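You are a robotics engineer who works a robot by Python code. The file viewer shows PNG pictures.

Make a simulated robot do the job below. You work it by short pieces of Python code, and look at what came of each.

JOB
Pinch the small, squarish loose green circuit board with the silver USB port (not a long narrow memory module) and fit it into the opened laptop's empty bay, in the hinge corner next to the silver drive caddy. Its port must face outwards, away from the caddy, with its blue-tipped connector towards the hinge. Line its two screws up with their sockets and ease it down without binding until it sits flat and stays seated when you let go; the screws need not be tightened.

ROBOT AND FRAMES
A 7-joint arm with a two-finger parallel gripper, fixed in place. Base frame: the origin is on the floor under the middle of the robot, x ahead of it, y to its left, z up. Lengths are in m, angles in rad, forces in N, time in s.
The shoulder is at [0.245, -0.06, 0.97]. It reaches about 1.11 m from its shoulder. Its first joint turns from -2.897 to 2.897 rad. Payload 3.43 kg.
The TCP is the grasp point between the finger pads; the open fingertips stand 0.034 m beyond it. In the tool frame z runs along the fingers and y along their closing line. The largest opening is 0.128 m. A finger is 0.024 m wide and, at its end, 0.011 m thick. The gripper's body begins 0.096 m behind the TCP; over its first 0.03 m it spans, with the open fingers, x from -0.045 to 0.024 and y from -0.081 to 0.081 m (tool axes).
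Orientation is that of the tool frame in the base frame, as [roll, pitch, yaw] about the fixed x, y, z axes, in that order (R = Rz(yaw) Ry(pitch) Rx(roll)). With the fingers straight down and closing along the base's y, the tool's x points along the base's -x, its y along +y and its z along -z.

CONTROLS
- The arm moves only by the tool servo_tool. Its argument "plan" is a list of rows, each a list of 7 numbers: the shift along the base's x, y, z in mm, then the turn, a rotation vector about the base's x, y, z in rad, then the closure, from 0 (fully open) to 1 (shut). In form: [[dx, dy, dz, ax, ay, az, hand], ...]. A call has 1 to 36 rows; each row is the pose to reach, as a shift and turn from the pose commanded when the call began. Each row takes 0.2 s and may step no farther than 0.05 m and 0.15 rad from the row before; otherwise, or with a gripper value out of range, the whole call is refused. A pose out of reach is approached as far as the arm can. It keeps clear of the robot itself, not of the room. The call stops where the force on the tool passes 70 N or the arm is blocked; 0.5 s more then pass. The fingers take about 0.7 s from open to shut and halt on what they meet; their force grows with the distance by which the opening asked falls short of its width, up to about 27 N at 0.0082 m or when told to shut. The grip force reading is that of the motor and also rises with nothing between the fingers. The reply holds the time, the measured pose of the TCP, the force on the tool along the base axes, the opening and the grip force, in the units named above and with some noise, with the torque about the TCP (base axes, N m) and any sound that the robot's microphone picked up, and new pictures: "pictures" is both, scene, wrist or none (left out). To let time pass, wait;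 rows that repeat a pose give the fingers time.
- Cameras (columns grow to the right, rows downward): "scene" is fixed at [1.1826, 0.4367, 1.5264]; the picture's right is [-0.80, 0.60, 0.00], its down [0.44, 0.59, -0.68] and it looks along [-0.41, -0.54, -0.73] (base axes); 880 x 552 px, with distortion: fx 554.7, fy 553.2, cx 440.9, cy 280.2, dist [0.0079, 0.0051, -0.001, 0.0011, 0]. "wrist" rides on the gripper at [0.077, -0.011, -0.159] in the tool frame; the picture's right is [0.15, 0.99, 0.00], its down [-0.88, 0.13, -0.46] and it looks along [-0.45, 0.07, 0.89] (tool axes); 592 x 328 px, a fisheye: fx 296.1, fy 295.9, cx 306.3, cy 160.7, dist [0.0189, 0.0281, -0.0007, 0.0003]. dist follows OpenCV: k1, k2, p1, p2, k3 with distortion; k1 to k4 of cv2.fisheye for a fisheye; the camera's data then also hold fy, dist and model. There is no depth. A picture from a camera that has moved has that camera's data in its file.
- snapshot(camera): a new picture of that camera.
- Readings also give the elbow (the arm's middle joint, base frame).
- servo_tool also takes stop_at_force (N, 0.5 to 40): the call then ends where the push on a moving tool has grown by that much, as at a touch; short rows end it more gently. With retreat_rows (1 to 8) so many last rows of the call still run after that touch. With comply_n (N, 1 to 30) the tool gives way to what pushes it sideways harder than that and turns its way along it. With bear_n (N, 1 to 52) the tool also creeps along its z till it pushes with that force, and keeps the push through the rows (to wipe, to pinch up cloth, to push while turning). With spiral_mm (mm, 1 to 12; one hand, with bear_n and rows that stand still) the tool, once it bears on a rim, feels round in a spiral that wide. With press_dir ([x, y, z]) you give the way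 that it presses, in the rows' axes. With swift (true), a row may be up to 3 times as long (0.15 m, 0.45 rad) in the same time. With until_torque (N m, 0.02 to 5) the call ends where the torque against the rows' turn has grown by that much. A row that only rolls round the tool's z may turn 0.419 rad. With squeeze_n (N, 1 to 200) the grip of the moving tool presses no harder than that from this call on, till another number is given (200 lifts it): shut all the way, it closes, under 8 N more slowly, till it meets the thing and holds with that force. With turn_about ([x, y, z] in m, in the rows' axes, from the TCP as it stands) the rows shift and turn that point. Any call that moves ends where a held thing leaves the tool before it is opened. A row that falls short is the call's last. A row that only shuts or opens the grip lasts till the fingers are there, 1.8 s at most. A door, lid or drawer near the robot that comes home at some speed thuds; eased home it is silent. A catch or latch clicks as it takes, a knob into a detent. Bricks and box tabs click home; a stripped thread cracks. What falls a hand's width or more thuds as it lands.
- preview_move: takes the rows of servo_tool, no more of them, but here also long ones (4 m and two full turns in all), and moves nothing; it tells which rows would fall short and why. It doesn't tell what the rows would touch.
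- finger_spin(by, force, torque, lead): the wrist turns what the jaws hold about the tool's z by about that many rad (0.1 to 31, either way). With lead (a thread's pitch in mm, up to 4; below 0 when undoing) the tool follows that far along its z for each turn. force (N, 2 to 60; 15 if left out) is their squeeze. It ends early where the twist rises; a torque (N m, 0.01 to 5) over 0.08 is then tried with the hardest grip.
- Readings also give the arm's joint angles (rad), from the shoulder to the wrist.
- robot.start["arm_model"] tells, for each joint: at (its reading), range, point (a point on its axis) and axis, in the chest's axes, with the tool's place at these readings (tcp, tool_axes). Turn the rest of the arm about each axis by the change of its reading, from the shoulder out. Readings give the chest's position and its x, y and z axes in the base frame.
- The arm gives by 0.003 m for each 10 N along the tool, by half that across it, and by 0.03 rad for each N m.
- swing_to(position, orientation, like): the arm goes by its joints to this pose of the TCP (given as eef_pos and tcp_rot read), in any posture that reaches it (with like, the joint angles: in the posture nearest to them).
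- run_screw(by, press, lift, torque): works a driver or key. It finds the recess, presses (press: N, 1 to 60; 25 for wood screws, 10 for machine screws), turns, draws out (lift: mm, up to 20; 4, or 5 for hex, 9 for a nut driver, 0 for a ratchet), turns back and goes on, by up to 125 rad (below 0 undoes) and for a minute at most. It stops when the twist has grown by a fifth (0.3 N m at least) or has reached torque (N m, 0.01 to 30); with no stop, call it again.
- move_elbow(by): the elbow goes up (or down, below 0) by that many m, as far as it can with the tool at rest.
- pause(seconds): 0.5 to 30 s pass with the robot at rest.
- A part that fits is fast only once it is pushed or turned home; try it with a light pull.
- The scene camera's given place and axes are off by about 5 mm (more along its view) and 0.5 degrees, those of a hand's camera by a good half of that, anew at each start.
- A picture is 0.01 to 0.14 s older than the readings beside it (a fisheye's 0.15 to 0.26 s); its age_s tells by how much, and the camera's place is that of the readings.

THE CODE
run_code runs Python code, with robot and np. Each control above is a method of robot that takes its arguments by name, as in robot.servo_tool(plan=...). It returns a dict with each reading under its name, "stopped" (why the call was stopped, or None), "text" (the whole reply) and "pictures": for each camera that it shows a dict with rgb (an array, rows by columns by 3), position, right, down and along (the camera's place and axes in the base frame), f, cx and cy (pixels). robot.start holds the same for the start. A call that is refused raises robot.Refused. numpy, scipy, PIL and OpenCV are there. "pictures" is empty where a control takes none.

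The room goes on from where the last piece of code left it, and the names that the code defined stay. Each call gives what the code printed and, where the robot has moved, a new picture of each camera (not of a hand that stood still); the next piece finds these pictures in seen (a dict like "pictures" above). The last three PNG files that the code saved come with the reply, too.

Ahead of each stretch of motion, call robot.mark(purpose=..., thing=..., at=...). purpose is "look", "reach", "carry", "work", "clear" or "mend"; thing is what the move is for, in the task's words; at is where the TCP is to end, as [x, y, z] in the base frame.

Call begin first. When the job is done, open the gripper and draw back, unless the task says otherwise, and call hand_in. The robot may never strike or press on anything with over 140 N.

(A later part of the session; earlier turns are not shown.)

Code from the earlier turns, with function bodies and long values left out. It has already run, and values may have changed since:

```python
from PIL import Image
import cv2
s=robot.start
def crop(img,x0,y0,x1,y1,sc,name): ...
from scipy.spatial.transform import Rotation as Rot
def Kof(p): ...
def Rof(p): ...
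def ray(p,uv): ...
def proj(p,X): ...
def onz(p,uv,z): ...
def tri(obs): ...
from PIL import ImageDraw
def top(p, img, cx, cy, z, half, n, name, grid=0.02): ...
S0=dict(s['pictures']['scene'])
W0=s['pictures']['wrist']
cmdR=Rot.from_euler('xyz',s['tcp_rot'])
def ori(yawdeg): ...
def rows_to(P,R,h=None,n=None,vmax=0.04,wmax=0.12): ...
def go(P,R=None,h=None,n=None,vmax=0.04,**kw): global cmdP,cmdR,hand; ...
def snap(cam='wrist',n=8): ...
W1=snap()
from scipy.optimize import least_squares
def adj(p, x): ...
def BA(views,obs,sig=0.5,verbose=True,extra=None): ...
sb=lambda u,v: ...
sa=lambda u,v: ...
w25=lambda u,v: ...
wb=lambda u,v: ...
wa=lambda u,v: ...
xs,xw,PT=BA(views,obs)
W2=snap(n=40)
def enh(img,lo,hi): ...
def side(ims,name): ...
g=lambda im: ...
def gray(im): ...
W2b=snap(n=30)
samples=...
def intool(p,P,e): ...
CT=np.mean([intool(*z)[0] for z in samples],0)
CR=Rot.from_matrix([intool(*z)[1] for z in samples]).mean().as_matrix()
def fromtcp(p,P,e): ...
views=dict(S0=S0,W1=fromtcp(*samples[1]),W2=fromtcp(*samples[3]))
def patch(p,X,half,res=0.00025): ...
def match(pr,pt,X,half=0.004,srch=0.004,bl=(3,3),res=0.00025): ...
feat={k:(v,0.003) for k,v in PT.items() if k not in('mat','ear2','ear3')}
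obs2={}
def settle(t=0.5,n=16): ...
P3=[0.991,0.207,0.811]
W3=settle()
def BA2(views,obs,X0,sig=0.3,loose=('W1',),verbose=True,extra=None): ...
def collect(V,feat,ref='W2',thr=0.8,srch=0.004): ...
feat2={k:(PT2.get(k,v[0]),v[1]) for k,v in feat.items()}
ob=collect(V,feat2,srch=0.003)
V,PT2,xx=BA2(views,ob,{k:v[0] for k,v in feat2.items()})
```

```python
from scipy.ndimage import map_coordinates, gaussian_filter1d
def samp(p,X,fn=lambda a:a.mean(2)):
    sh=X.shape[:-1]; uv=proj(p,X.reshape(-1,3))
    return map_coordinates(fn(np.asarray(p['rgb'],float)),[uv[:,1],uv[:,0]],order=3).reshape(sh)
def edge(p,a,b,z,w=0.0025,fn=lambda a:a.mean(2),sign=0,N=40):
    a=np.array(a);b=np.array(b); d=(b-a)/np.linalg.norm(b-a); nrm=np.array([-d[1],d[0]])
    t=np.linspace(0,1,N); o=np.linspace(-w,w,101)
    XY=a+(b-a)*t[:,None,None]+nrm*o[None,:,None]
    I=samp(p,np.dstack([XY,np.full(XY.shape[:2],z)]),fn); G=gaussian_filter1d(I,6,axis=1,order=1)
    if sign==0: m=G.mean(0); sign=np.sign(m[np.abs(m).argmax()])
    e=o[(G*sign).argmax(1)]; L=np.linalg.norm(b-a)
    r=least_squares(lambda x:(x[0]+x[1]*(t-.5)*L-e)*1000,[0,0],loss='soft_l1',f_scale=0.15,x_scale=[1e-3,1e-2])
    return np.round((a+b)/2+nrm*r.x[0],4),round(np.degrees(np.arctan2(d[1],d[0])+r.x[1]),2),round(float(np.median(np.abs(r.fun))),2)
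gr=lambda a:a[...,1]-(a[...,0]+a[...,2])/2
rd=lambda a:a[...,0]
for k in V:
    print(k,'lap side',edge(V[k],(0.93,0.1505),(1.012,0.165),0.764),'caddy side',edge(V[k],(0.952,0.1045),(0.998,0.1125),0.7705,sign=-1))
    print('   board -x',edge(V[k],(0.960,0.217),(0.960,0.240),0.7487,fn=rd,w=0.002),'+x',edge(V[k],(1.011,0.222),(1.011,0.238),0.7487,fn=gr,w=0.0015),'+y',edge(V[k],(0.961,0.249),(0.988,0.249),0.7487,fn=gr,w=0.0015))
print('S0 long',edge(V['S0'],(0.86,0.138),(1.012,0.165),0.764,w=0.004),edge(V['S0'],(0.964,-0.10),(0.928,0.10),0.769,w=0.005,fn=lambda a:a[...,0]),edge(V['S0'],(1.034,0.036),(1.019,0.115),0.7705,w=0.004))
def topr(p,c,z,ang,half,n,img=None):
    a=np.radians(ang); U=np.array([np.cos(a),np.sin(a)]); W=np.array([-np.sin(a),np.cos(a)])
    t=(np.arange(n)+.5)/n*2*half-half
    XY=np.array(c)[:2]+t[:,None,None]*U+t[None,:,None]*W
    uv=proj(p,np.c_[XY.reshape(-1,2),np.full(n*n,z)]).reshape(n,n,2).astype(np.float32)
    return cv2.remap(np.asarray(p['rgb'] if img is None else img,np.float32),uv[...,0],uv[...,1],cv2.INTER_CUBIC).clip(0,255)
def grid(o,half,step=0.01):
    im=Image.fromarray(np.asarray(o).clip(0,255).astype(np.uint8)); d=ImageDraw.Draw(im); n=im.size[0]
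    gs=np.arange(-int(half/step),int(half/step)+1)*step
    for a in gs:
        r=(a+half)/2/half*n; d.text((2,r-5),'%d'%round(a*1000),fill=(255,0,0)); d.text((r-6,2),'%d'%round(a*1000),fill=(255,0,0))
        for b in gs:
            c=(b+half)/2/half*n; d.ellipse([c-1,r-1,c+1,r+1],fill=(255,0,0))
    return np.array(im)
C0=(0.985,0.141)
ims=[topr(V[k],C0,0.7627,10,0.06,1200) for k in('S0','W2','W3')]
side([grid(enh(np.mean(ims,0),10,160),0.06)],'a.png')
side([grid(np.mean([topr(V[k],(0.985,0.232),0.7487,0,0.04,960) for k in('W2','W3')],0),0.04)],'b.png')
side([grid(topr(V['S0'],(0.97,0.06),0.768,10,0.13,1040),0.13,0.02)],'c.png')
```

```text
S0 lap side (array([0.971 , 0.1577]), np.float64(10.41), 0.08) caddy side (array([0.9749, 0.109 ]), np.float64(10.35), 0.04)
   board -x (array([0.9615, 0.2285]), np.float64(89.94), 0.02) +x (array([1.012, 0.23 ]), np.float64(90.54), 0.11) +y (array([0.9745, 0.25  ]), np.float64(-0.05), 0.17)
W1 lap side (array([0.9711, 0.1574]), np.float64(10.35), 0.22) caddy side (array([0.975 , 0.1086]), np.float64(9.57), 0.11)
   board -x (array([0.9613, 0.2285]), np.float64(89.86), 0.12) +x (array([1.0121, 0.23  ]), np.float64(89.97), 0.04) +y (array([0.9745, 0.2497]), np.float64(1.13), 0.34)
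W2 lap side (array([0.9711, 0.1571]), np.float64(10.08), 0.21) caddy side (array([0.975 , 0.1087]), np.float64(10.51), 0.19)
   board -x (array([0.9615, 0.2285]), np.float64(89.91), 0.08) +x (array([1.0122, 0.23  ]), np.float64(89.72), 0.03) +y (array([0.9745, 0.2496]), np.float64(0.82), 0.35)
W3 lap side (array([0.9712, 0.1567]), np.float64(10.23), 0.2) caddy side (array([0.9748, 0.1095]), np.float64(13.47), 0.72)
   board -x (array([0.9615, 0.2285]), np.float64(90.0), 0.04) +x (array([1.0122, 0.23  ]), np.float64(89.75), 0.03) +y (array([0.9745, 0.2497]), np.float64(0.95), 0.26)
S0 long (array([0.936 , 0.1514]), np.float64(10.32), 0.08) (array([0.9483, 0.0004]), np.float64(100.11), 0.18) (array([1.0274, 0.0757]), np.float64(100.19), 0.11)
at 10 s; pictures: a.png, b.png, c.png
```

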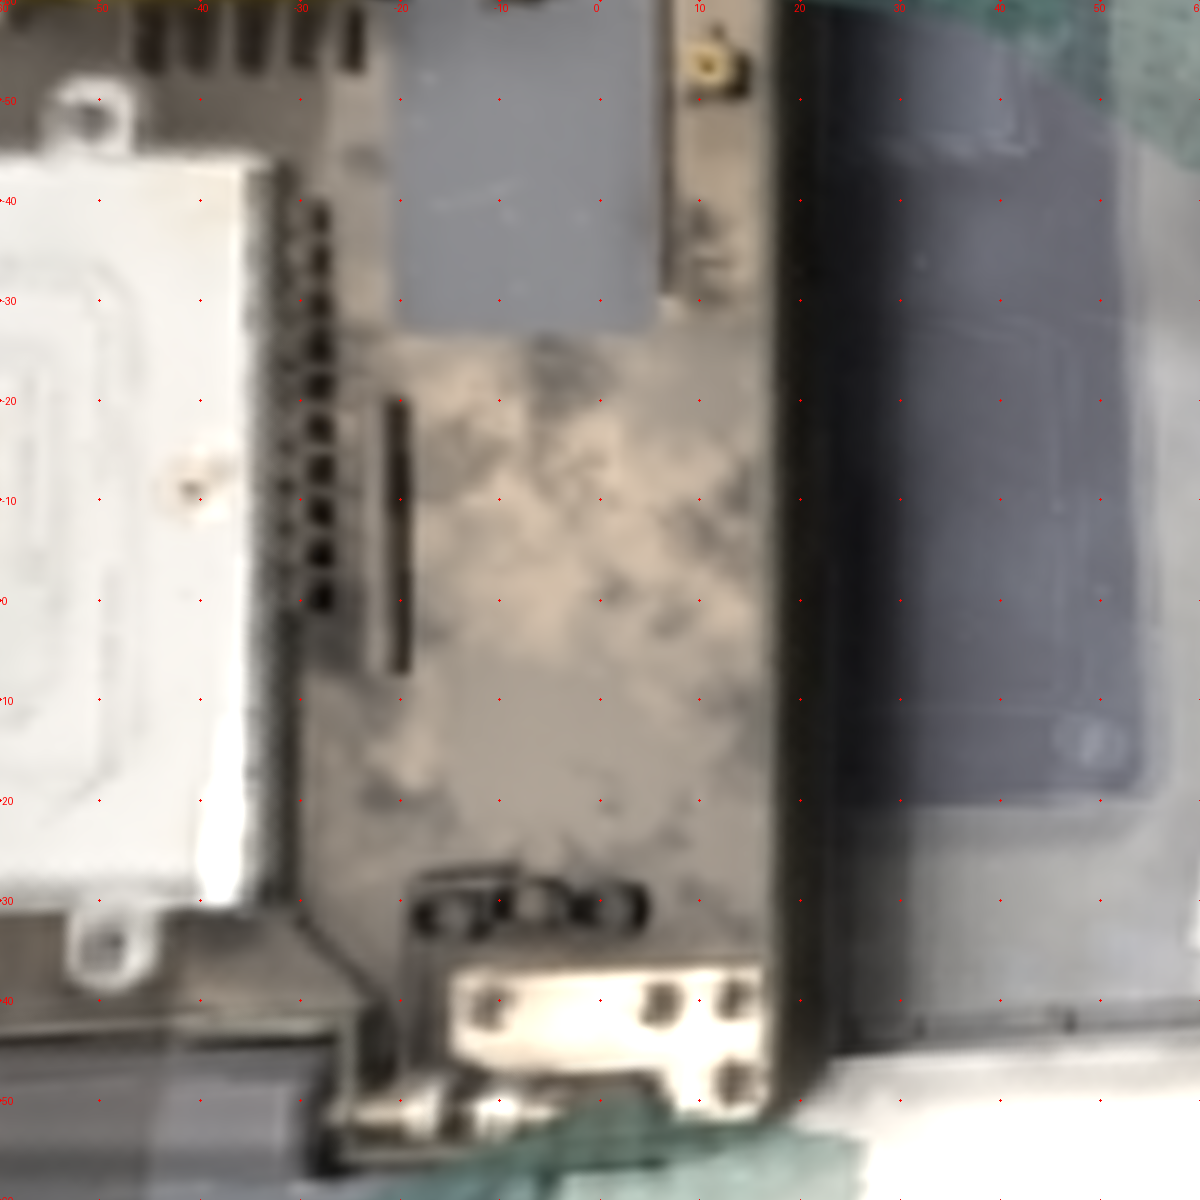

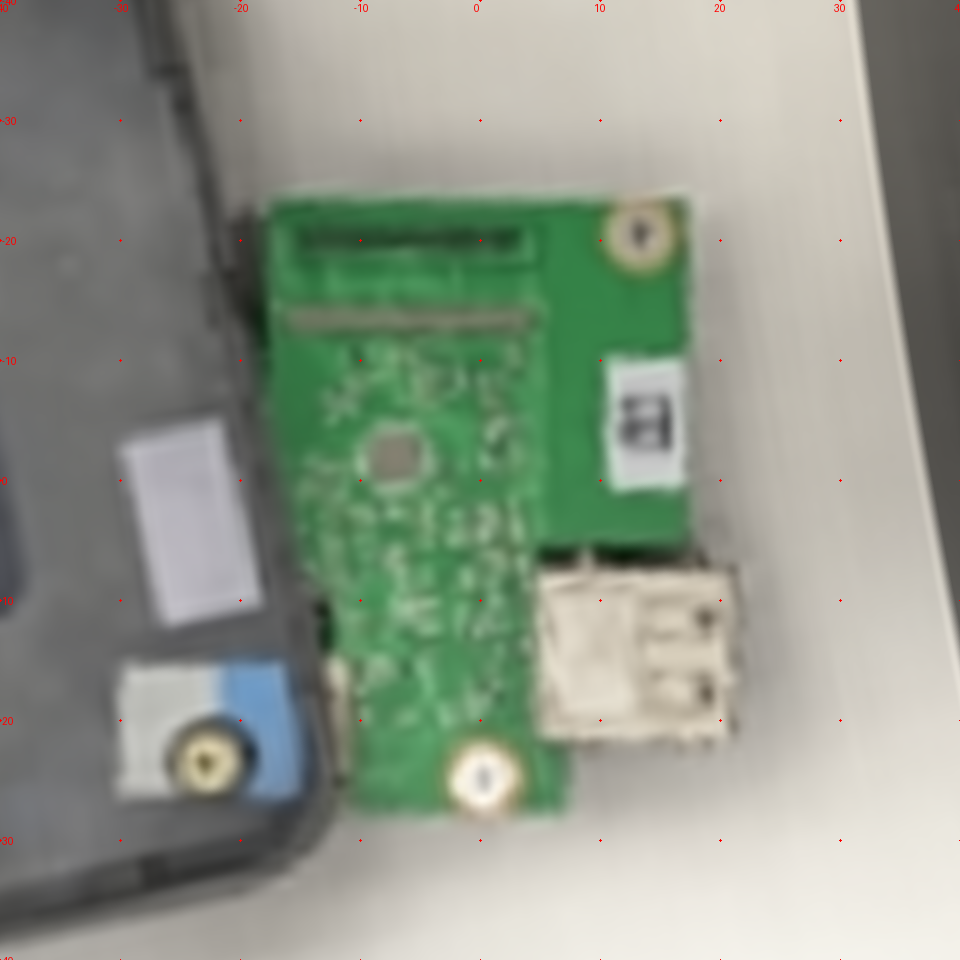

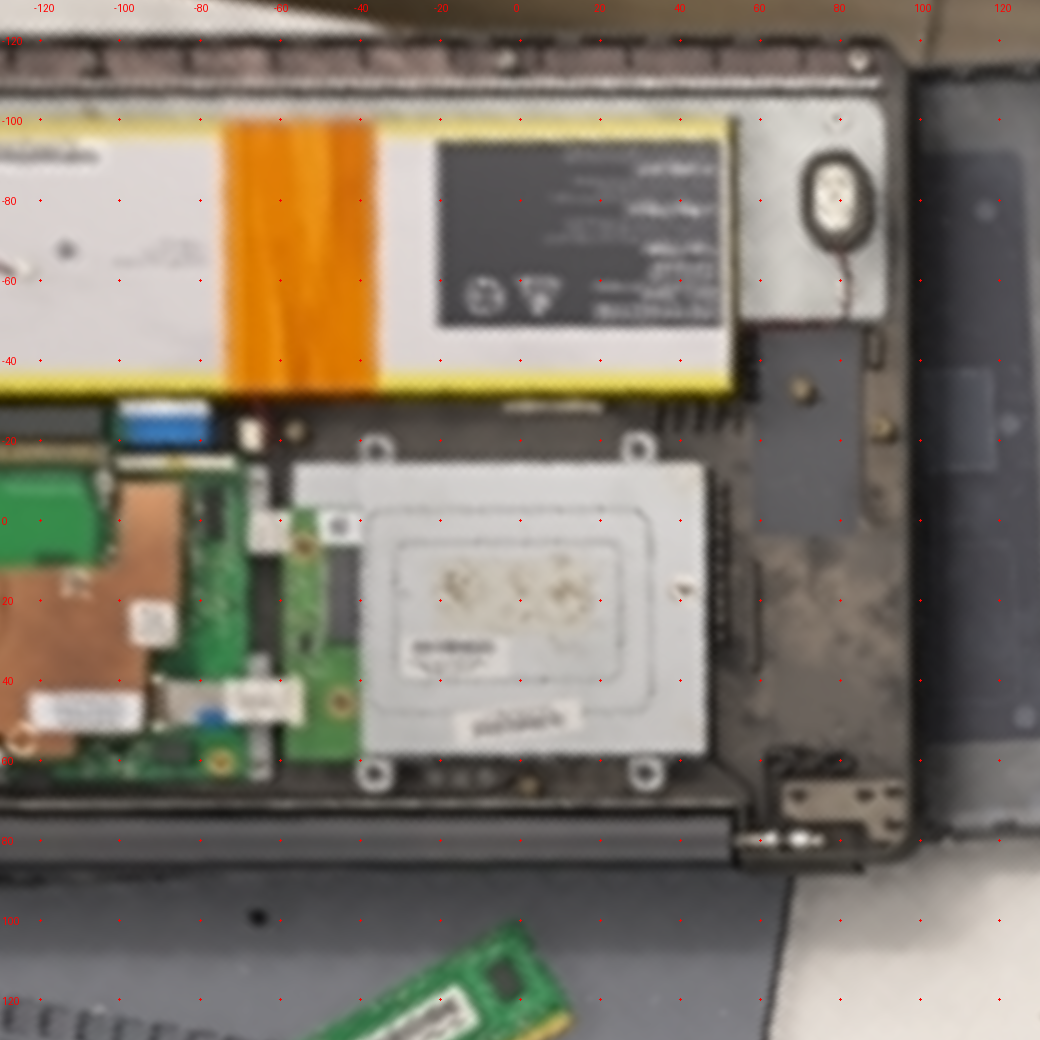

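```python
P4=[1.0008,0.2455,0.800]
robot.mark(purpose='reach',thing='small green circuit board',at=[0.9995,0.2465,0.783])
r=go(P4,ori(-90.3),0.38,n=4,pictures='none')
W4=settle(); views['W4']=W4; V['W4']=adj(W4,xx[6:12])
def mark(p,pts,box,sc,name):
    im=Image.fromarray(np.asarray(p['rgb']).clip(0,255).astype(np.uint8)).crop(box).resize(((box[2]-box[0])*sc,(box[3]-box[1])*sc),Image.BICUBIC); d=ImageDraw.Draw(im)
    for u,v in proj(p,pts):
        u=(u+.5-box[0])*sc; v=(v+.5-box[1])*sc; d.ellipse([u-3,v-3,u+3,v+3],outline=(255,0,0))
    im.save(name)
def tips(p,op):
    Rt=Rot.from_euler('xyz',p['e']).as_matrix()
    return np.array([p['P']+Rt@np.array([a,b*(op/2+t),0.034]) for a in(-.012,.012) for b in(-1,1) for t in (0,0.011)])
mark(V['W4'],tips(W4,r['opening']),(210,85,400,195),8,'a.png')
```

```text
time: 11.9
eef_pos: [0.9983, 0.2452, 0.801]
tcp_rot: [3.14, 0.0, 1.569]
force: [0.9, -0.4, 1.0]
torque: [0.02, 0.0, 0.02]
opening: 0.0787
grasp_force: 0.1
joint angles: [-0.36, 1.038, 0.206, 0.89, 0.483, 1.168, 1.585]
elbow: [0.6284, 0.0956, 1.1661]
joints allow a turn about the tool's z of: [2.094, -5.934]
chest position: [0.258, 0.0001, 0.9657]
chest axes: [[0.9999, -0.0001, -0.0138], [0.0001, 1.0, 0.0], [0.0138, 0.0, 0.9999]]
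settled [0.9983, 0.2451, 0.8011] [3.14, 0.0, 1.569] [-0.4, -0.3, 0.1] [0.0, -0.02, -0.02] 0.0787 [ 0.0799 -0.012  -0.1589]
at 12 s; pictures: scene, wrist, a.png
```

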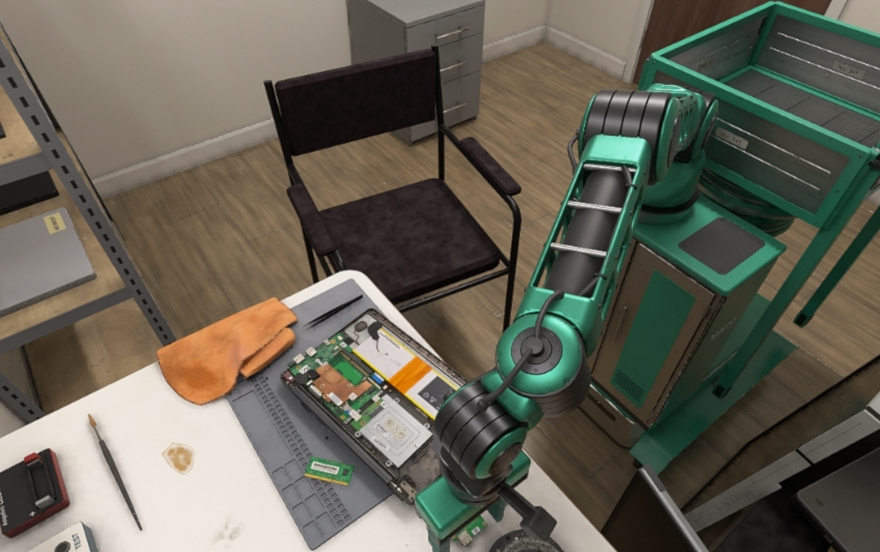

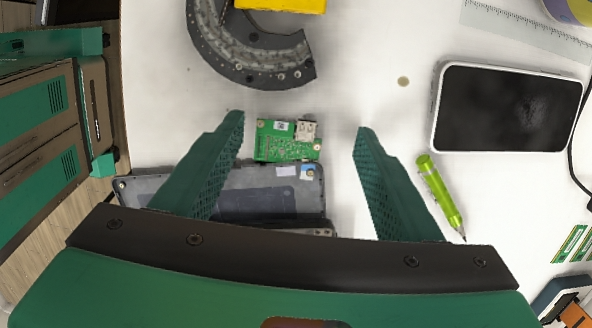

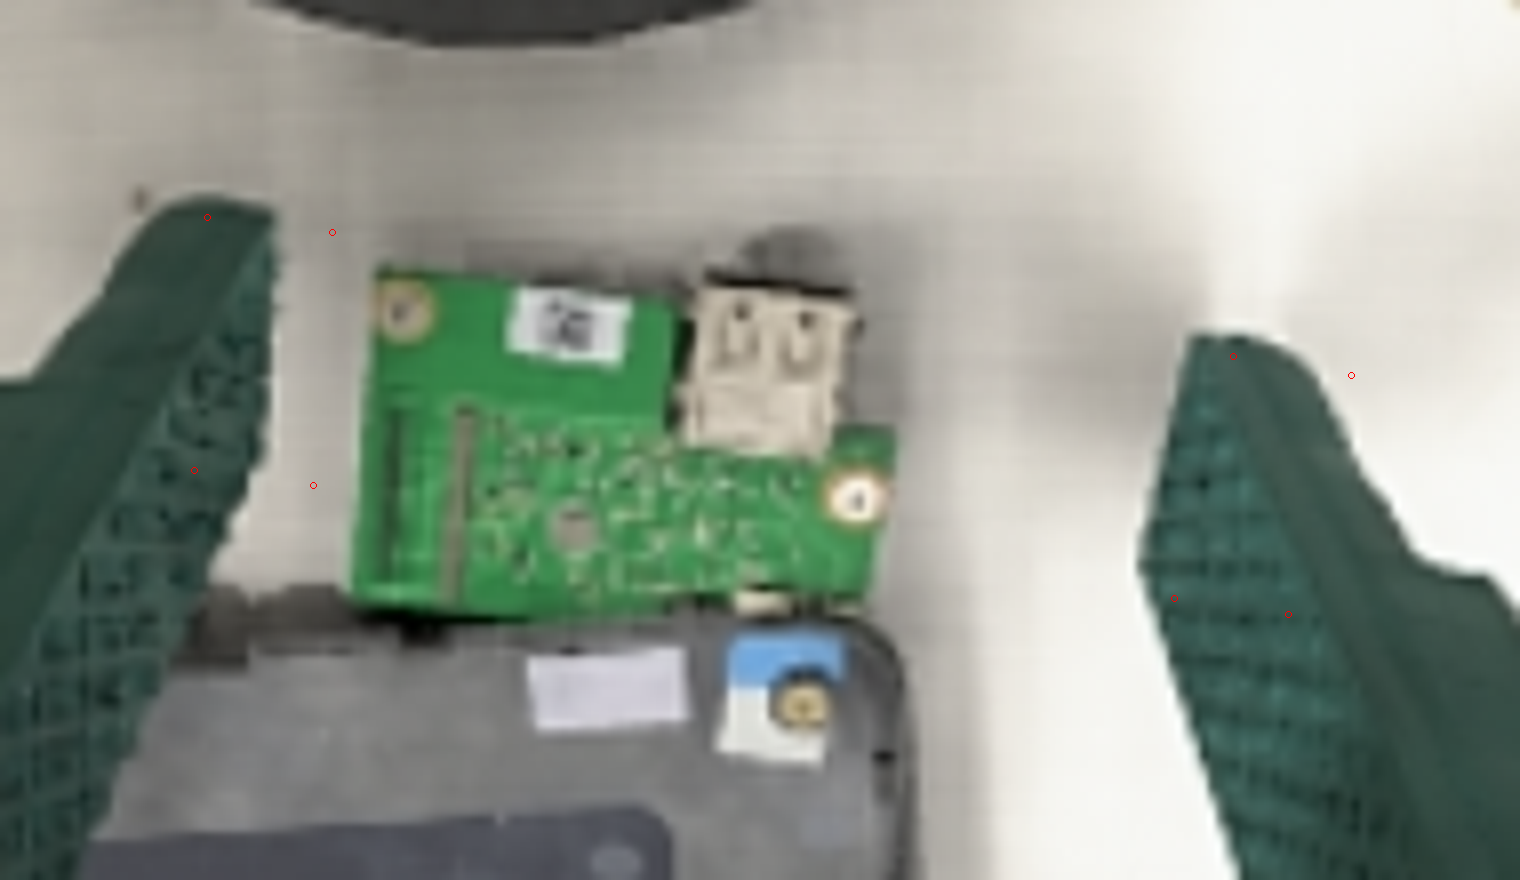

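```python
f8=lambda u,v:(210+u/8-.5,85+v/8-.5)
tipuv=np.array([f8(275,207),f8(265,460),f8(1190,335),f8(1139,570)])
Rt=Rot.from_euler('xyz',W4['e']).as_matrix(); op=0.0787
tipX=np.array([W4['P']+Rt@np.array(a) for a in [(.012,-op/2,.034),(-.012,-op/2,.034),(.012,op/2,.034),(-.012,op/2,.034)]])
def ex(PT,x):
    d=proj(adj(W4,x[6:12]),tipX)-tipuv
    return np.r_[d.ravel()/1.0,d.mean(0)/0.2,(PT['spot1'][2]-PT['spot3'][2])/0.0005]
feat3={k:(PT2.get(k,v[0]),v[1]) for k,v in feat2.items()}
ob=collect(V,feat3,srch=0.003)
V,PT3,xx=BA2(views,ob,{k:v[0] for k,v in feat3.items()},extra=ex)
print(proj(adj(W4,xx[6:12]),tipX)-tipuv)
dB=np.mean([PT3[k]-PT2[k] for k in('label','bar','holeA','holeB')],0); dL=np.mean([PT3[k]-PT2[k] for k in('floor1','floor2','h1')],0); print(dB,dL)
B0=np.array([0.985,0.232,0.7487])+dB
side([grid(topr(V[k],B0,B0[2],0,0.032,640),0.032) for k in('W2','W3','W4')],'a.png')
```

```text
[[-0.0015 -0.0025  0.0003  0.0116 -0.0048 -0.0028]
 [ 0.0039  0.0013  0.0019 -0.0013  0.0025  0.002 ]
 [ 0.002  -0.0005  0.0002  0.0013  0.     -0.0003]
 [-0.0001  0.      0.0002 -0.0002  0.0001  0.0002]
 [-0.0006  0.0005 -0.0002 -0.0005 -0.0007 -0.0003]
 [ 0.0003 -0.0004 -0.0001  0.0003  0.0006  0.0003]] cost 28.204686300203694 sd [0.0007 0.0016 0.0026]
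sock1 [0.9279 0.1224 0.7692] {'W2': [-0.0, -0.3], 'W1': [-0.0, 0.1], 'W3': [0.1, 0.1]}
sock2 [0.9339 0.1431 0.7672] {'W2': [-0.4, -0.1], 'S0': [-0.5, -0.1], 'W1': [0.8, 0.2], 'W3': [-0.2, -0.2]}
holeA [0.9667 0.2425 0.7511] {'W2': [-0.1, -0.0], 'S0': [0.2, -0.0], 'W3': [0.2, 0.2], 'W4': [0.0, -0.1]}
holeB [1.0117 0.2299 0.7521] {'W2': [-0.1, -0.1], 'S0': [-0.3, 0.2], 'W1': [0.1, -0.1], 'W3': [-0.0, 0.0], 'W4': [-0.2, 0.1]}
cs1 [1.0107 0.2071 0.7521] {'W2': [0.0, 0.0], 'W1': [0.1, 0.0], 'W3': [-0.1, -0.1]}
cs2 [0.8398 0.1677 0.754 ] {'W2': [0.1, 0.1], 'S0': [0.0, -0.1], 'W1': [0.0, -0.1], 'W3': [-0.0, 0.0], 'W4': [-0.1, -0.0]}
spot1 [0.9404 0.2487 0.7463] {'W2': [0.0, 0.0], 'S0': [-0.0, -0.1], 'W1': [0.0, 0.0], 'W3': [-0.0, -0.1]}
spot2 [0.9397 0.2384 0.7464] {'W2': [0.0, 0.0], 'S0': [0.1, 0.1], 'W1': [0.0, -0.0], 'W3': [-0.0, 0.0]}
spot3 [1.0675 0.2019 0.7463] {'W2': [0.1, -0.1], 'S0': [-0.1, -0.1], 'W1': [-0.1, 0.0]}
caddy [0.9832 0.1028 0.7729] {'W2': [-0.0, -0.1], 'S0': [-0.1, -0.3], 'W1': [0.1, -0.0]}
h1 [1.0249 0.1545 0.77  ] {'W2': [0.0, 0.0], 'S0': [0.1, 0.1], 'W1': [-0.0, 0.0], 'W3': [-0.0, 0.0]}
h2 [1.0233 0.1613 0.7704] {'W2': [0.2, 0.1], 'S0': [0.1, 0.1], 'W1': [-0.1, -0.0], 'W3': [-0.1, -0.0]}
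h3 [1.0309 0.1628 0.7703] {'W2': [-0.0, 0.0], 'S0': [0.2, 0.1], 'W1': [-0.1, 0.2], 'W3': [0.1, 0.0], 'W4': [0.0, -0.0]}
ear1 [0.9503 0.0847 0.7702] {'W2': [0.0, -0.0], 'S0': [0.0, -0.0], 'W1': [0.0, 0.1]}
label [0.9828 0.2429 0.7516] {'W2': [0.0, 0.1], 'S0': [0.1, 0.0], 'W1': [0.2, -0.0], 'W3': [-0.1, 0.1], 'W4': [-0.0, -0.1]}
chip [0.9861 0.2231 0.7514] {'W2': [0.1, 0.1], 'W3': [-0.1, -0.2], 'W4': [-0.1, 0.0]}
bar [0.9718 0.233  0.7508] {'W2': [-0.0, 0.0], 'S0': [-0.2, -0.1], 'W1': [-0.3, -0.4], 'W3': [-0.0, 0.0], 'W4': [0.2, 0.1]}
port [1.0022 0.245  0.7552] {'W2': [0.0, 0.1], 'W1': [-0.0, -0.1], 'W3': [-0.0, -0.1], 'W4': [0.0, 0.0]}
blue [1.0048 0.2078 0.7524] {'W2': [-0.1, 0.1], 'S0': [0.0, 0.1], 'W1': [0.1, -0.1], 'W3': [0.0, 0.1], 'W4': [-0.1, -0.1]}
clab [0.9905 0.2063 0.7528] {'W2': [-0.1, -0.0], 'S0': [-0.1, -0.0], 'W1': [0.0, -0.1], 'W3': [-0.0, 0.1], 'W4': [0.1, -0.0]}
cdot [0.9941 0.1847 0.7506] {'W2': [0.1, 0.0], 'S0': [0.1, -0.1], 'W1': [-0.0, 0.0], 'W3': [0.0, 0.1], 'W4': [0.0, -0.1]}
floor1 [0.984  0.1433 0.7651] {'W2': [0.0, 0.1], 'S0': [-0.1, -0.1], 'W1': [0.0, -0.1], 'W3': [-0.1, -0.1]}
floor2 [0.9638 0.1311 0.765 ] {'W2': [0.0, 0.1], 'S0': [0.0, 0.0], 'W1': [0.1, 0.0], 'W3': [-0.1, -0.1]}
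floor3 [0.9535 0.1431 0.7663] {'W2': [-0.1, -0.4], 'S0': [-0.1, 0.1], 'W1': [0.0, 0.2], 'W3': [-0.0, 0.2]}
rib [0.9733 0.1173 0.7672] {'W2': [0.2, -0.1], 'S0': [0.2, 0.1], 'W1': [-0.5, 0.1], 'W3': [0.2, 0.2]}
rib2 [0.9971 0.1206 0.7671] {'W2': [0.0, 0.1], 'W1': [-0.0, -0.1], 'W3': [-0.0, -0.0]}
coil [1.0173 0.1413 0.767 ] {'W2': [0.2, -0.1], 'S0': [-0.1, -0.2], 'W3': [-0.1, -0.0]}
ear4 [1.0288 0.0996 0.7705] {'W2': [-0.1, 0.1], 'S0': [0.0, 0.3]}
h4 [1.0271 0.1374 0.7704] {'W2': [-0.0, 0.2], 'S0': [0.1, -0.2], 'W3': [0.1, -0.2]}
pen1 [1.1006 0.2341 0.7559] {'W2': [-0.1, -0.1], 'W1': [-0.1, 0.1], 'W3': [0.1, 0.1]}
pen2 [1.1816 0.1527 0.7526] {'W2': [0.0, 0.0], 'W1': [-0.2, -0.1], 'W3': [0.0, -0.0], 'W4': [0.1, 0.1]}
[[ 0.9454 -0.1345]
 [ 0.0587  0.1236]
 [-0.0916 -0.5949]
 [-0.8534  0.6557]]
[ 0.0041 -0.0019  0.0026] [ 0.0041 -0.0008  0.0024]
at 12 s; pictures: a.png
```

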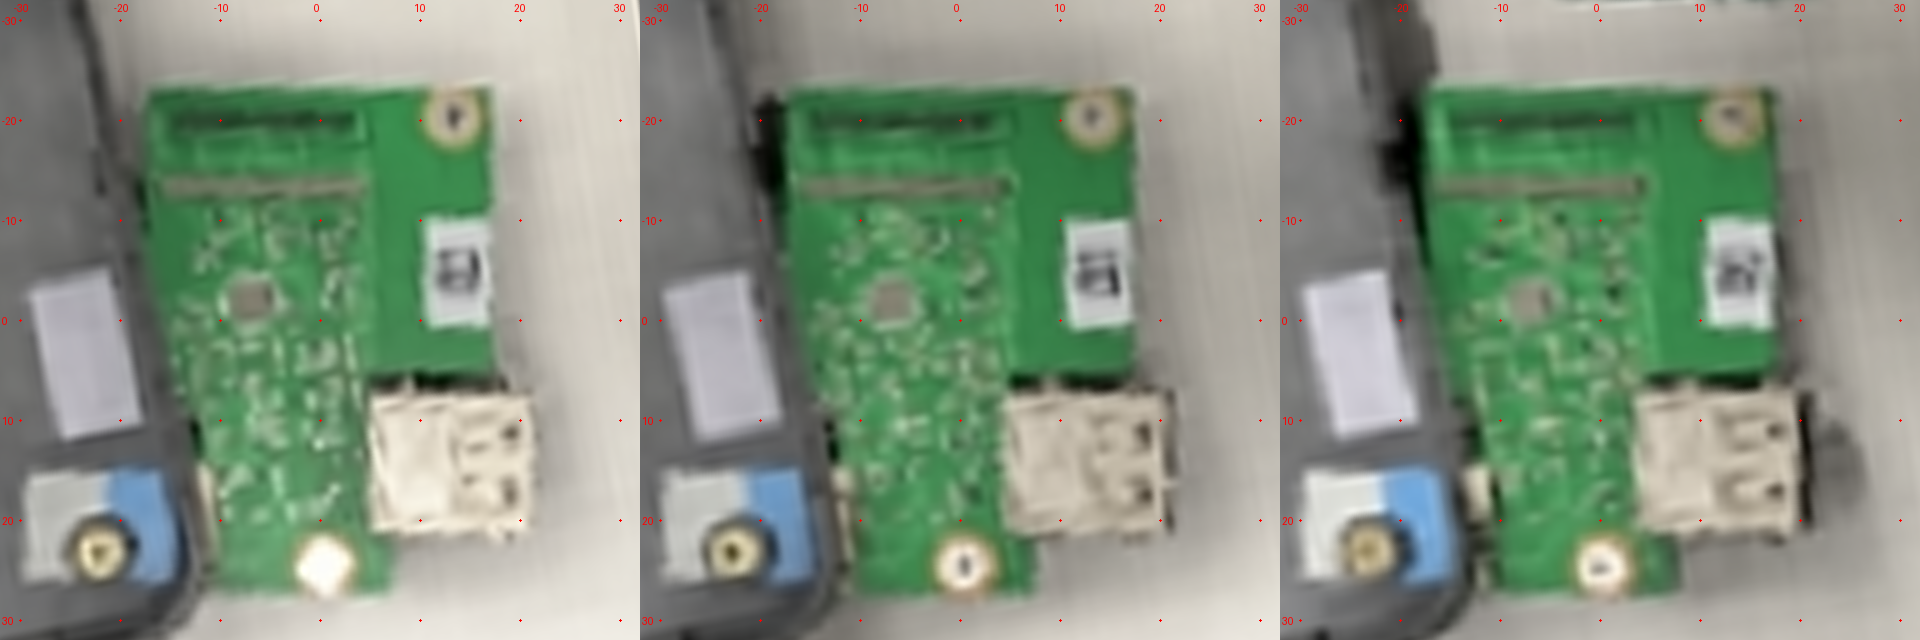

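```python
xw=xx[6:12].copy(); xs=xx[:6].copy()
robot.mark(purpose='reach',thing='small green circuit board',at=[1.0034,0.2446,0.7855])
P5=np.array([1.0058,0.2448,0.7915])
rows=rows_to(P5,cmdR,0.828,n=4); rows.append(rows[-1])
r=robot.servo_tool(plan=rows,pictures='none'); print(r['text']); cmdP=P5; hand=0.828
W5=adj(settle(),xw)
mark(W5,tips(W5,r['opening']),(230,85,370,195),9,'a.png')
```

```text
time: 13.9
eef_pos: [1.0048, 0.246, 0.7922]
tcp_rot: [-3.14, 0.001, 1.562]
force: [0.4, -0.9, 0.4]
torque: [0.01, 0.02, 0.0]
opening: 0.0225
grasp_force: 0.0
joint angles: [-0.365, 1.068, 0.192, 0.848, 0.48, 1.183, 1.587]
elbow: [0.6307, 0.0971, 1.1524]
joints allow a turn about the tool's z of: [1.92, -5.934]
chest position: [0.258, 0.0001, 0.9657]
chest axes: [[0.9999, -0.0001, -0.0138], [0.0001, 1.0, 0.0], [0.0138, 0.0, 0.9999]]
settled [1.0048, 0.246, 0.7924] [-3.14, 0.001, 1.562] [0.4, 0.5, 0.0] [0.0, -0.04, -0.01] 0.0225 [ 0.0776 -0.0115 -0.1575]
at 14 s; pictures: scene, wrist, a.png
```

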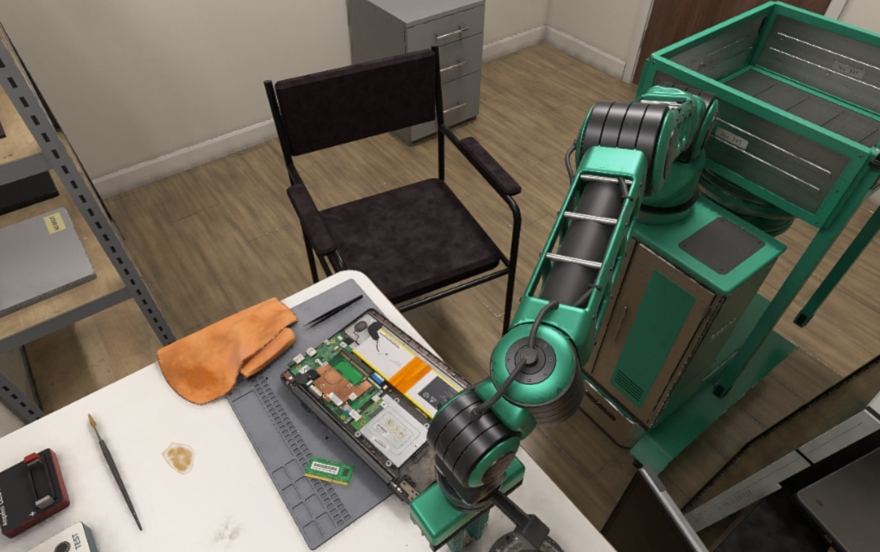

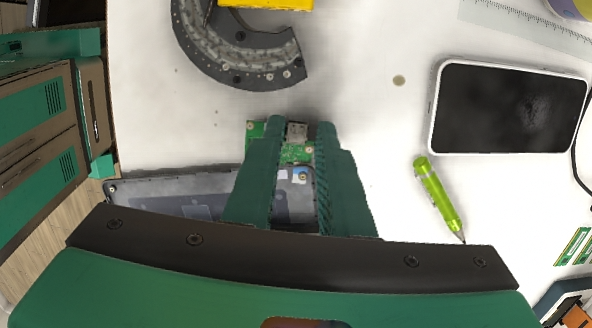

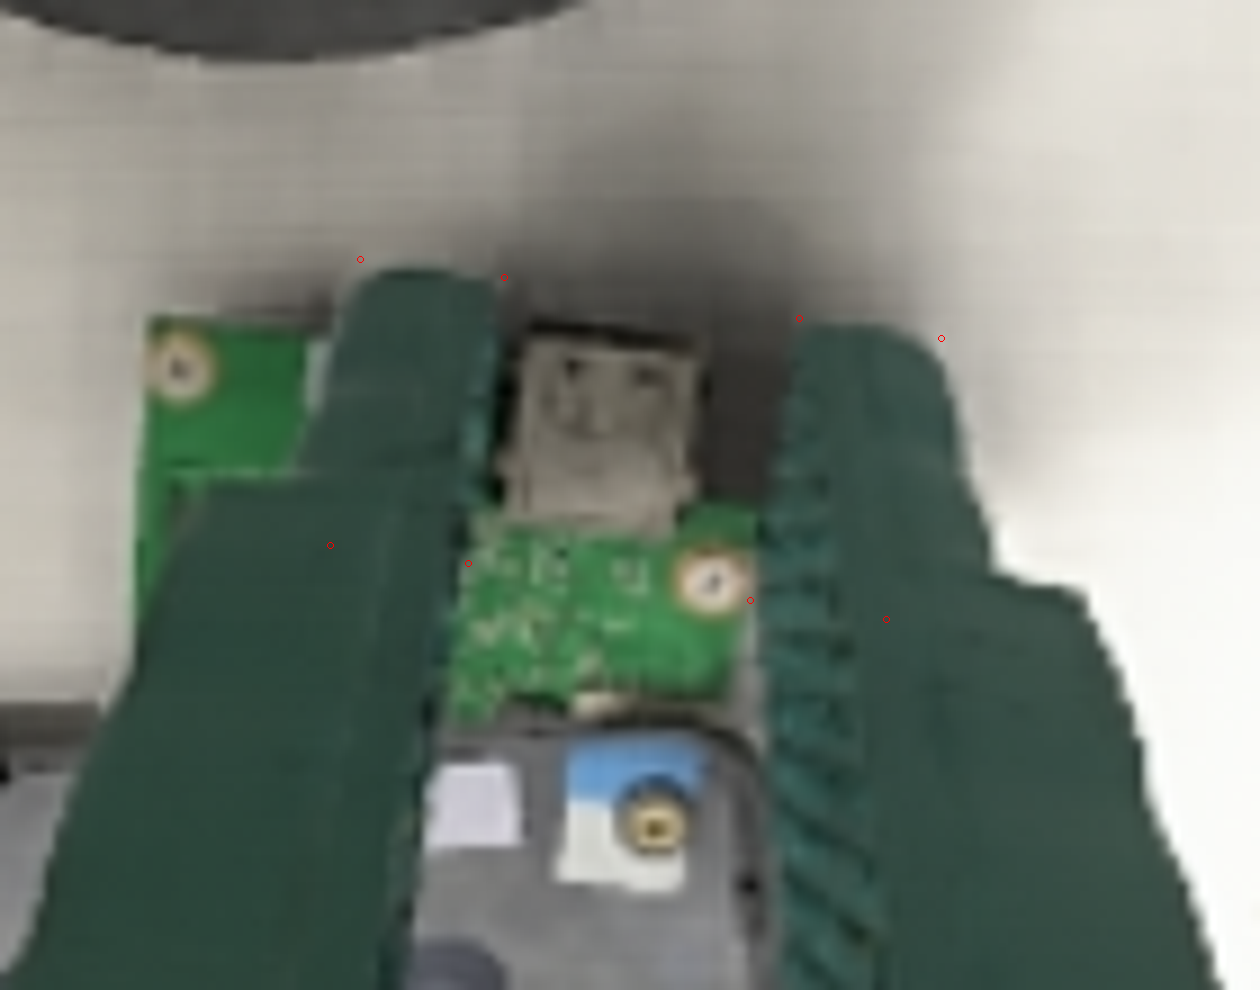

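```python
f9=lambda u,v:(230+u/9-.5,85+v/9-.5)
print(onz(W5,[f9(180,369),f9(712,582)],0.7518))
rows=[[-1.0,-0.5,-1.5,0,0,0.002,hand],[-1.8,-0.9,-3,0,0,0.004,hand]]+[[-1.8,-0.9,-3-0.6*i,0,0,0.004,hand] for i in range(1,13)]
r=robot.servo_tool(plan=rows,stop_at_force=2.5,pictures='none'); print(r['stopped']); print(r['text'])
W6=adj(settle(),xw)
mark(W6,tips(W6,r['opening']),(230,85,370,195),9,'a.png')
```

```text
[[0.9685 0.2449 0.7518]
 [1.0132 0.2321 0.7518]]
stopped in row 7: the force on the tool changed by as much as was asked; the commanded pose now lies on the row's line, as far along as the tool got
time: 16.2
eef_pos: [1.0027, 0.2434, 0.789]
tcp_rot: [-3.141, 0.003, 1.572]
force: [-0.9, 0.1, 0.9]
torque: [-0.01, -0.01, -0.02]
opening: 0.0225
grasp_force: 0.1
joint angles: [-0.361, 1.063, 0.197, 0.867, 0.476, 1.169, 1.58]
elbow: [0.6355, 0.0976, 1.1543]
joints allow a turn about the tool's z of: [2.094, -5.934]
chest position: [0.258, 0.0001, 0.9657]
chest axes: [[0.9999, -0.0001, -0.0138], [0.0001, 1.0, 0.0], [0.0138, 0.0, 0.9999]]
stopped in row 7: the force on the tool changed by as much as was asked; the commanded pose now lies on the row's line, as far along as the tool got
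settled [1.0027, 0.2434, 0.789] [-3.141, 0.003, 1.572] [0.3, 0.0, 1.0] [-0.02, 0.0, -0.02] 0.0225 [ 0.0792 -0.0133 -0.1575]
at 17 s; pictures: scene, wrist, a.png
```

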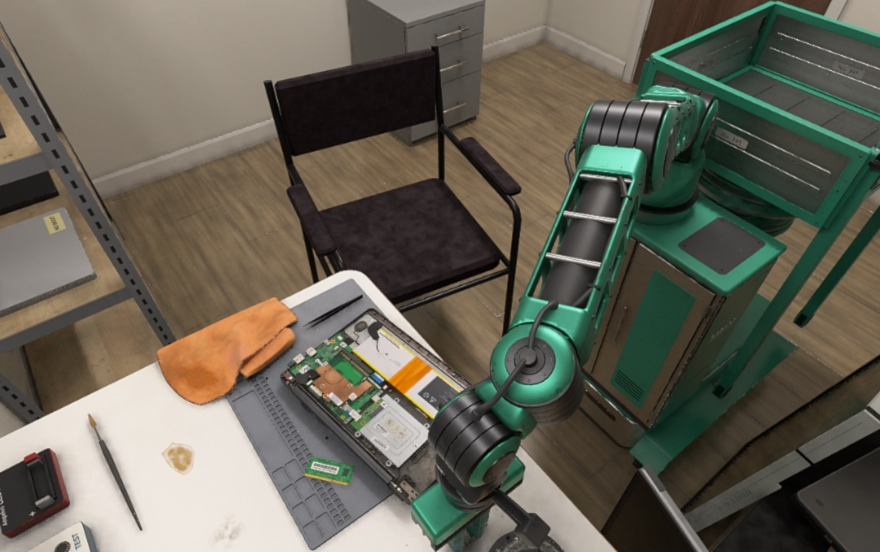

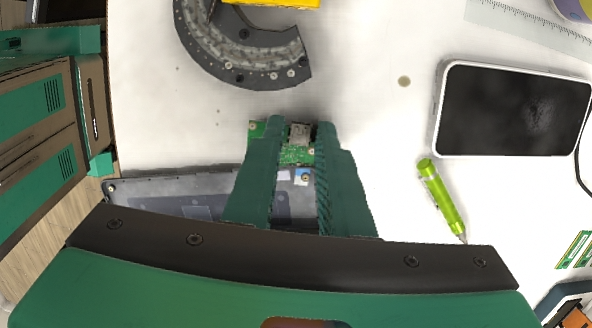

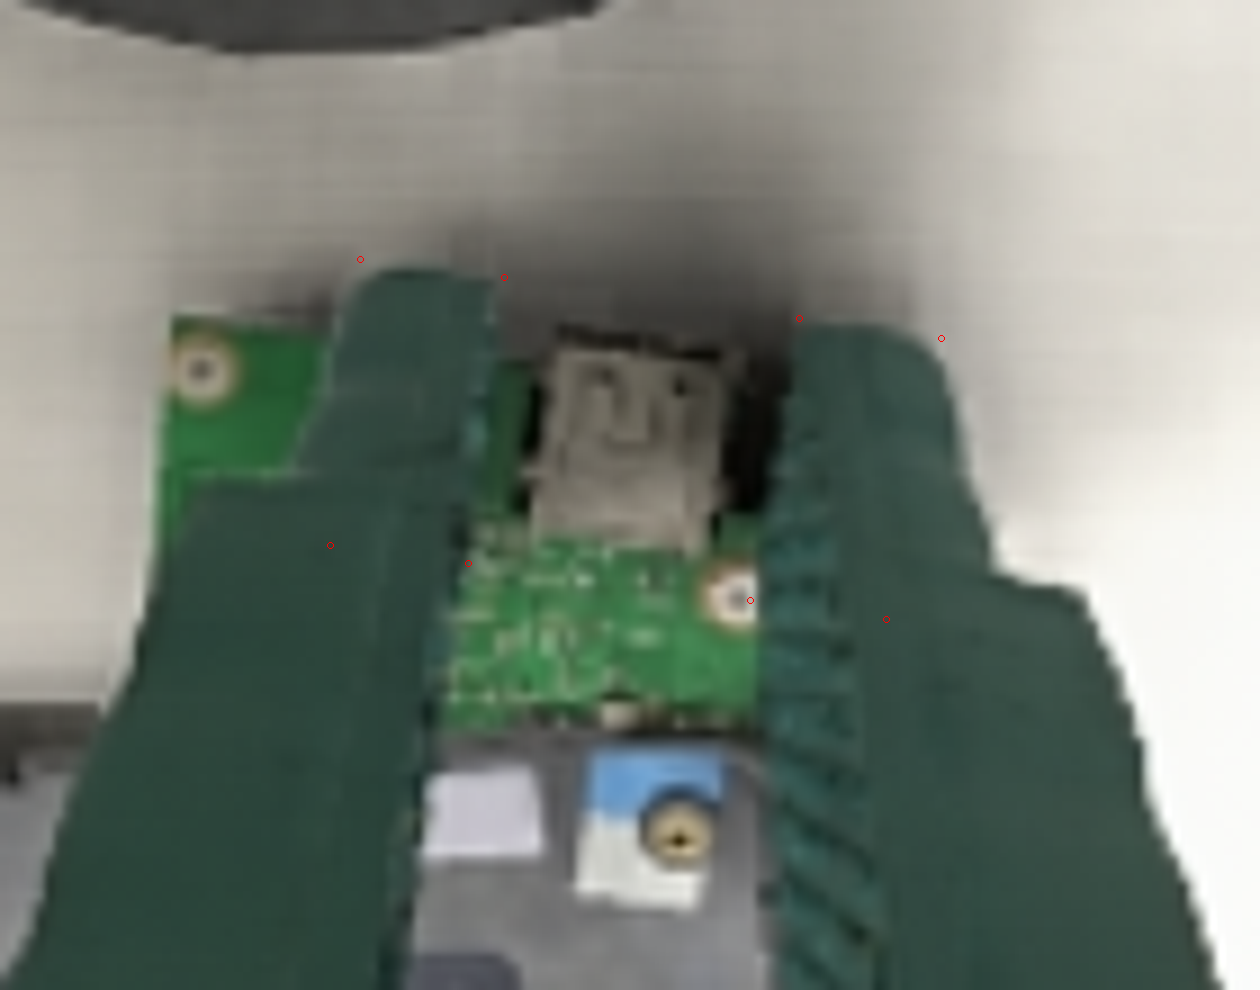

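```python
r=robot.pause(seconds=1.5); print(r['force'],r['torque'],r['eef_pos'])
print(onz(W6,[f9(201,369),f9(738,598)],0.7518))
views['W5']=fromtcp(*samples[-2]); views['W6']=fromtcp(*samples[-1]); V['W5']=W5; V['W6']=W6
featW={k:(PT3.get(k,v[0]),v[1]) for k,v in feat3.items()}
ob=collect(V,featW,srch=0.005,thr=0.88)
ft4={}
for i,(uv,z,h) in enumerate([((403,81),0.7463,.008),((424,159),0.756,.008),((297,74),0.755,.005),((281,77),0.755,.005),((250,79),0.755,.005),((255,37),0.755,.006),((440,148),0.755,.008),((446,68),0.755,.008),((315,78),0.755,.006),((189,70),0.7463,.004),((560,152),0.755,.012)]):
    ft4['x%d'%i]=(onz(V['W4'],uv,z)[0],h)
ob4=collect({k:V[k] for k in V if k!='S0'},ft4,ref='W4',srch=0.006,thr=0.92)
for n in ob4: ob4[n]={k:uv for k,uv in ob4[n].items() if 8<uv[1]<320 and 8<uv[0]<584}
ob.update({k:v for k,v in ob4.items() if len(v)>1}); featW.update(ft4)
V,PT4,xx=BA2(views,ob,{k:v[0] for k,v in featW.items()},extra=ex,loose=('W1','W2','W3','W4','W5','W6'))
for k in views:
    if k[0]=='W':
        Rc=Rof(V[k]); ref=adj(views[k],xx[6:12]); tcp=V[k]['position']+((views[k]['P']-ref['position'])@Rof(ref).T)@Rc
        print(k,views[k]['P'],np.round((tcp-views[k]['P'])*1000,1))
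```

```text
[-0.3, -1.6, 0.4] [-0.02, 0.0, -0.01] [1.0027, 0.2434, 0.789]
[[0.9686 0.2435 0.7518]
 [1.0133 0.2299 0.7518]]
[[-0.0016 -0.004  -0.0022  0.0111 -0.0046 -0.0028]
 [ 0.0038  0.0014  0.002  -0.0007  0.0032  0.002 ]
 [ 0.0015 -0.0005 -0.      0.0007 -0.     -0.0002]
 [-0.0007  0.0001  0.     -0.0002  0.0008  0.0004]
 [-0.0011  0.0006 -0.0005  0.0003 -0.0001 -0.0002]
 [ 0.0002 -0.0007 -0.0003 -0.      0.0001  0.0003]
 [-0.      0.0007  0.0006 -0.0011  0.0004  0.0004]
 [ 0.0003 -0.0003  0.0003  0.0007 -0.0008 -0.0002]] cost 25.394850603877227 sd [0.0008 0.0018 0.0027]
sock1 [0.9273 0.1221 0.7684] {'W2': [-0.0, -0.3], 'W1': [-0.0, 0.2], 'W3': [0.0, 0.1]}
holeA [0.9663 0.2424 0.7502] {'W2': [0.0, 0.0], 'S0': [0.2, -0.1], 'W3': [0.4, 0.3], 'W4': [0.1, -0.1], 'W5': [-0.2, 0.0], 'W6': [-0.2, -0.2]}
holeB [1.0114 0.2298 0.7515] {'W2': [-0.1, -0.0], 'S0': [-0.2, 0.1], 'W1': [0.1, -0.1], 'W3': [-0.1, 0.0], 'W4': [-0.2, 0.3], 'W5': [-0.0, 0.2], 'W6': [0.1, -0.5]}
cs1 [1.0106 0.2068 0.7509] {'W2': [-0.0, -0.0], 'W1': [0.0, 0.0]}
cs2 [0.8391 0.1673 0.7532] {'W2': [0.0, 0.1], 'S0': [0.0, -0.0], 'W1': [0.0, -0.1], 'W3': [-0.0, -0.0], 'W4': [-0.1, 0.0], 'W5': [0.2, -0.1], 'W6': [-0.1, 0.1]}
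spot1 [0.9399 0.2486 0.7453] {'W2': [0.0, 0.0], 'S0': [-0.0, -0.1], 'W1': [-0.0, 0.0], 'W3': [-0.0, -0.1], 'W5': [0.0, -0.0], 'W6': [0.0, 0.1]}
spot2 [0.9392 0.2382 0.7455] {'W2': [0.0, 0.0], 'S0': [0.1, 0.1], 'W1': [-0.0, -0.0], 'W3': [-0.0, -0.0], 'W5': [0.1, -0.0], 'W6': [-0.1, 0.1]}
spot3 [1.0677 0.2017 0.7453] {'W2': [0.0, -0.2], 'S0': [-0.1, 0.0], 'W1': [-0.0, 0.0], 'W5': [-0.2, 0.2], 'W6': [0.1, -0.1]}
caddy [0.9829 0.1022 0.7721] {'W2': [-0.0, -0.1], 'S0': [-0.1, -0.2], 'W1': [0.1, -0.0]}
h1 [1.0248 0.154  0.7693] {'W2': [0.0, 0.0], 'S0': [0.1, 0.1], 'W1': [-0.0, 0.1], 'W3': [-0.0, -0.0]}
h2 [1.0233 0.1609 0.7699] {'W2': [0.2, 0.1], 'W1': [-0.1, -0.1], 'W3': [-0.1, -0.0]}
h3 [1.0308 0.1624 0.7695] {'W2': [-0.0, -0.0], 'S0': [0.2, 0.1], 'W1': [-0.1, 0.2], 'W3': [0.1, -0.1], 'W4': [0.0, 0.0]}
ear1 [0.9499 0.084  0.7694] {'W2': [0.0, -0.0], 'S0': [0.0, 0.1], 'W1': [-0.0, 0.1]}
label [0.9825 0.2427 0.7507] {'W2': [0.0, 0.1], 'S0': [0.0, 0.0], 'W1': [0.2, -0.1], 'W3': [-0.1, 0.1], 'W4': [-0.0, -0.1]}
bar [0.9714 0.2329 0.7499] {'W2': [-0.1, -0.1], 'S0': [-0.1, 0.0], 'W3': [-0.1, -0.0], 'W4': [0.1, 0.1]}
port [1.002  0.245  0.7547] {'W2': [-0.0, 0.0], 'W3': [-0.1, -0.1], 'W5': [0.1, 0.1]}
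blue [1.0045 0.2075 0.7516] {'W2': [-0.1, 0.1], 'S0': [0.0, 0.0], 'W1': [0.1, -0.1], 'W3': [-0.0, 0.1], 'W4': [-0.1, 0.0], 'W5': [-0.1, 0.2], 'W6': [0.2, -0.3]}
clab [0.9902 0.206  0.7518] {'W2': [-0.1, -0.0], 'S0': [-0.1, -0.1], 'W1': [0.0, -0.1], 'W3': [0.0, 0.0], 'W4': [0.0, -0.0]}
cdot [0.9939 0.1843 0.7498] {'W2': [0.1, 0.0], 'S0': [0.1, -0.1], 'W1': [-0.0, 0.0], 'W3': [-0.0, 0.0], 'W4': [0.0, -0.1]}
floor1 [0.9838 0.1428 0.7644] {'W2': [0.0, 0.1], 'S0': [-0.1, -0.1], 'W1': [0.1, -0.1], 'W3': [-0.1, -0.1]}
floor2 [0.9635 0.1305 0.7643] {'W2': [0.0, 0.1], 'S0': [0.0, 0.1], 'W1': [0.1, 0.1], 'W3': [-0.1, -0.1]}
floor3 [0.953  0.1425 0.7651] {'W2': [-0.1, -0.2], 'S0': [-0.2, 0.0], 'W3': [0.0, 0.2]}
rib [0.9729 0.1159 0.7652] {'W2': [-0.0, -0.0], 'S0': [-0.0, 0.0], 'W3': [0.0, 0.0]}
rib2 [0.9969 0.12   0.7666] {'W2': [-0.0, 0.1], 'W1': [-0.0, -0.1], 'W3': [0.0, -0.0]}
coil [1.0173 0.1409 0.7663] {'W2': [0.2, -0.1], 'S0': [-0.1, -0.2], 'W3': [-0.1, -0.0]}
ear4 [1.0287 0.0988 0.7698] {'W2': [-0.1, 0.1], 'S0': [0.0, 0.3]}
h4 [1.0271 0.1367 0.7696] {'W2': [0.0, 0.2], 'S0': [0.1, -0.1], 'W3': [0.1, -0.2]}
pen1 [1.1008 0.2341 0.7551] {'W2': [-0.1, -0.1], 'W1': [-0.0, 0.1], 'W3': [0.1, 0.1]}
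pen2 [1.1822 0.1523 0.7518] {'W2': [-0.1, -0.0], 'W1': [-0.0, -0.0], 'W3': [-0.0, -0.1], 'W4': [0.1, 0.1]}
x0 [1.0698 0.2913 0.7453] {'W4': [-0.1, -0.0], 'W3': [0.0, 0.0], 'W5': [0.0, -0.0], 'W6': [0.0, 0.1]}
x1 [1.102  0.2342 0.7538] {'W4': [0.0, -0.1], 'W3': [0.1, 0.0], 'W5': [0.0, -0.1], 'W6': [-0.1, 0.2]}
x2 [0.9911 0.2865 0.7639] {'W4': [-0.0, 0.1], 'W3': [-0.0, -0.0], 'W5': [0.0, -0.1], 'W6': [0.0, 0.1]}
x3 [0.9808 0.2831 0.7643] {'W4': [-0.2, 0.1], 'W3': [0.0, -0.0], 'W5': [0.2, -0.1], 'W6': [-0.0, 0.0]}
x4 [0.9604 0.2792 0.7638] {'W4': [-0.1, 0.0], 'W3': [0.1, 0.0], 'W5': [-0.0, -0.0], 'W6': [0.0, -0.0]}
x5 [0.9606 0.3073 0.7612] {'W4': [-0.0, -0.0], 'W5': [-0.0, -0.0], 'W6': [0.0, 0.0]}
x6 [1.1117 0.2467 0.7561] {'W4': [0.1, 0.0], 'W1': [-0.2, -0.1], 'W2': [-0.0, 0.0], 'W3': [-0.0, -0.1], 'W5': [0.1, 0.0], 'W6': [0.1, 0.1]}
x7 [1.0964 0.3092 0.756 ] {'W4': [-0.0, 0.0], 'W3': [0.0, 0.0], 'W5': [0.0, -0.1], 'W6': [-0.1, 0.1]}
x8 [1.0036 0.2852 0.7613] {'W4': [0.3, -0.1], 'W3': [-0.1, 0.0], 'W5': [-0.2, 0.1], 'W6': [0.0, -0.1]}
x9 [0.9102 0.2776 0.745 ] {'W4': [0.2, -0.1], 'W3': [-0.0, 0.0], 'W5': [-0.0, 0.0], 'W6': [-0.1, 0.1]}
x10 [1.2518 0.2644 0.7552] {'W4': [-0.1, -0.0], 'W1': [-0.1, 0.0], 'W2': [0.1, -0.0], 'W3': [0.1, 0.1], 'W5': [-0.1, -0.0], 'W6': [0.0, -0.0]}
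W1 [0.9379 0.1583 0.8662] [ 1.3  0.8 -0.3]
W2 [0.981  0.1728 0.825 ] [-0.5 -0.2  0.1]
W3 [0.9889 0.208  0.8119] [-1.  -0.4  0.7]
W4 [0.9983 0.2451 0.8011] [ 0.1  0.7 -0. ]
W5 [1.0048 0.246  0.7924] [ 0.2 -1.  -0.1]
W6 [1.0027 0.2434 0.789 ] [ 0.1  0.3 -0.4]
at 18 s; pictures: scene, wrist
```

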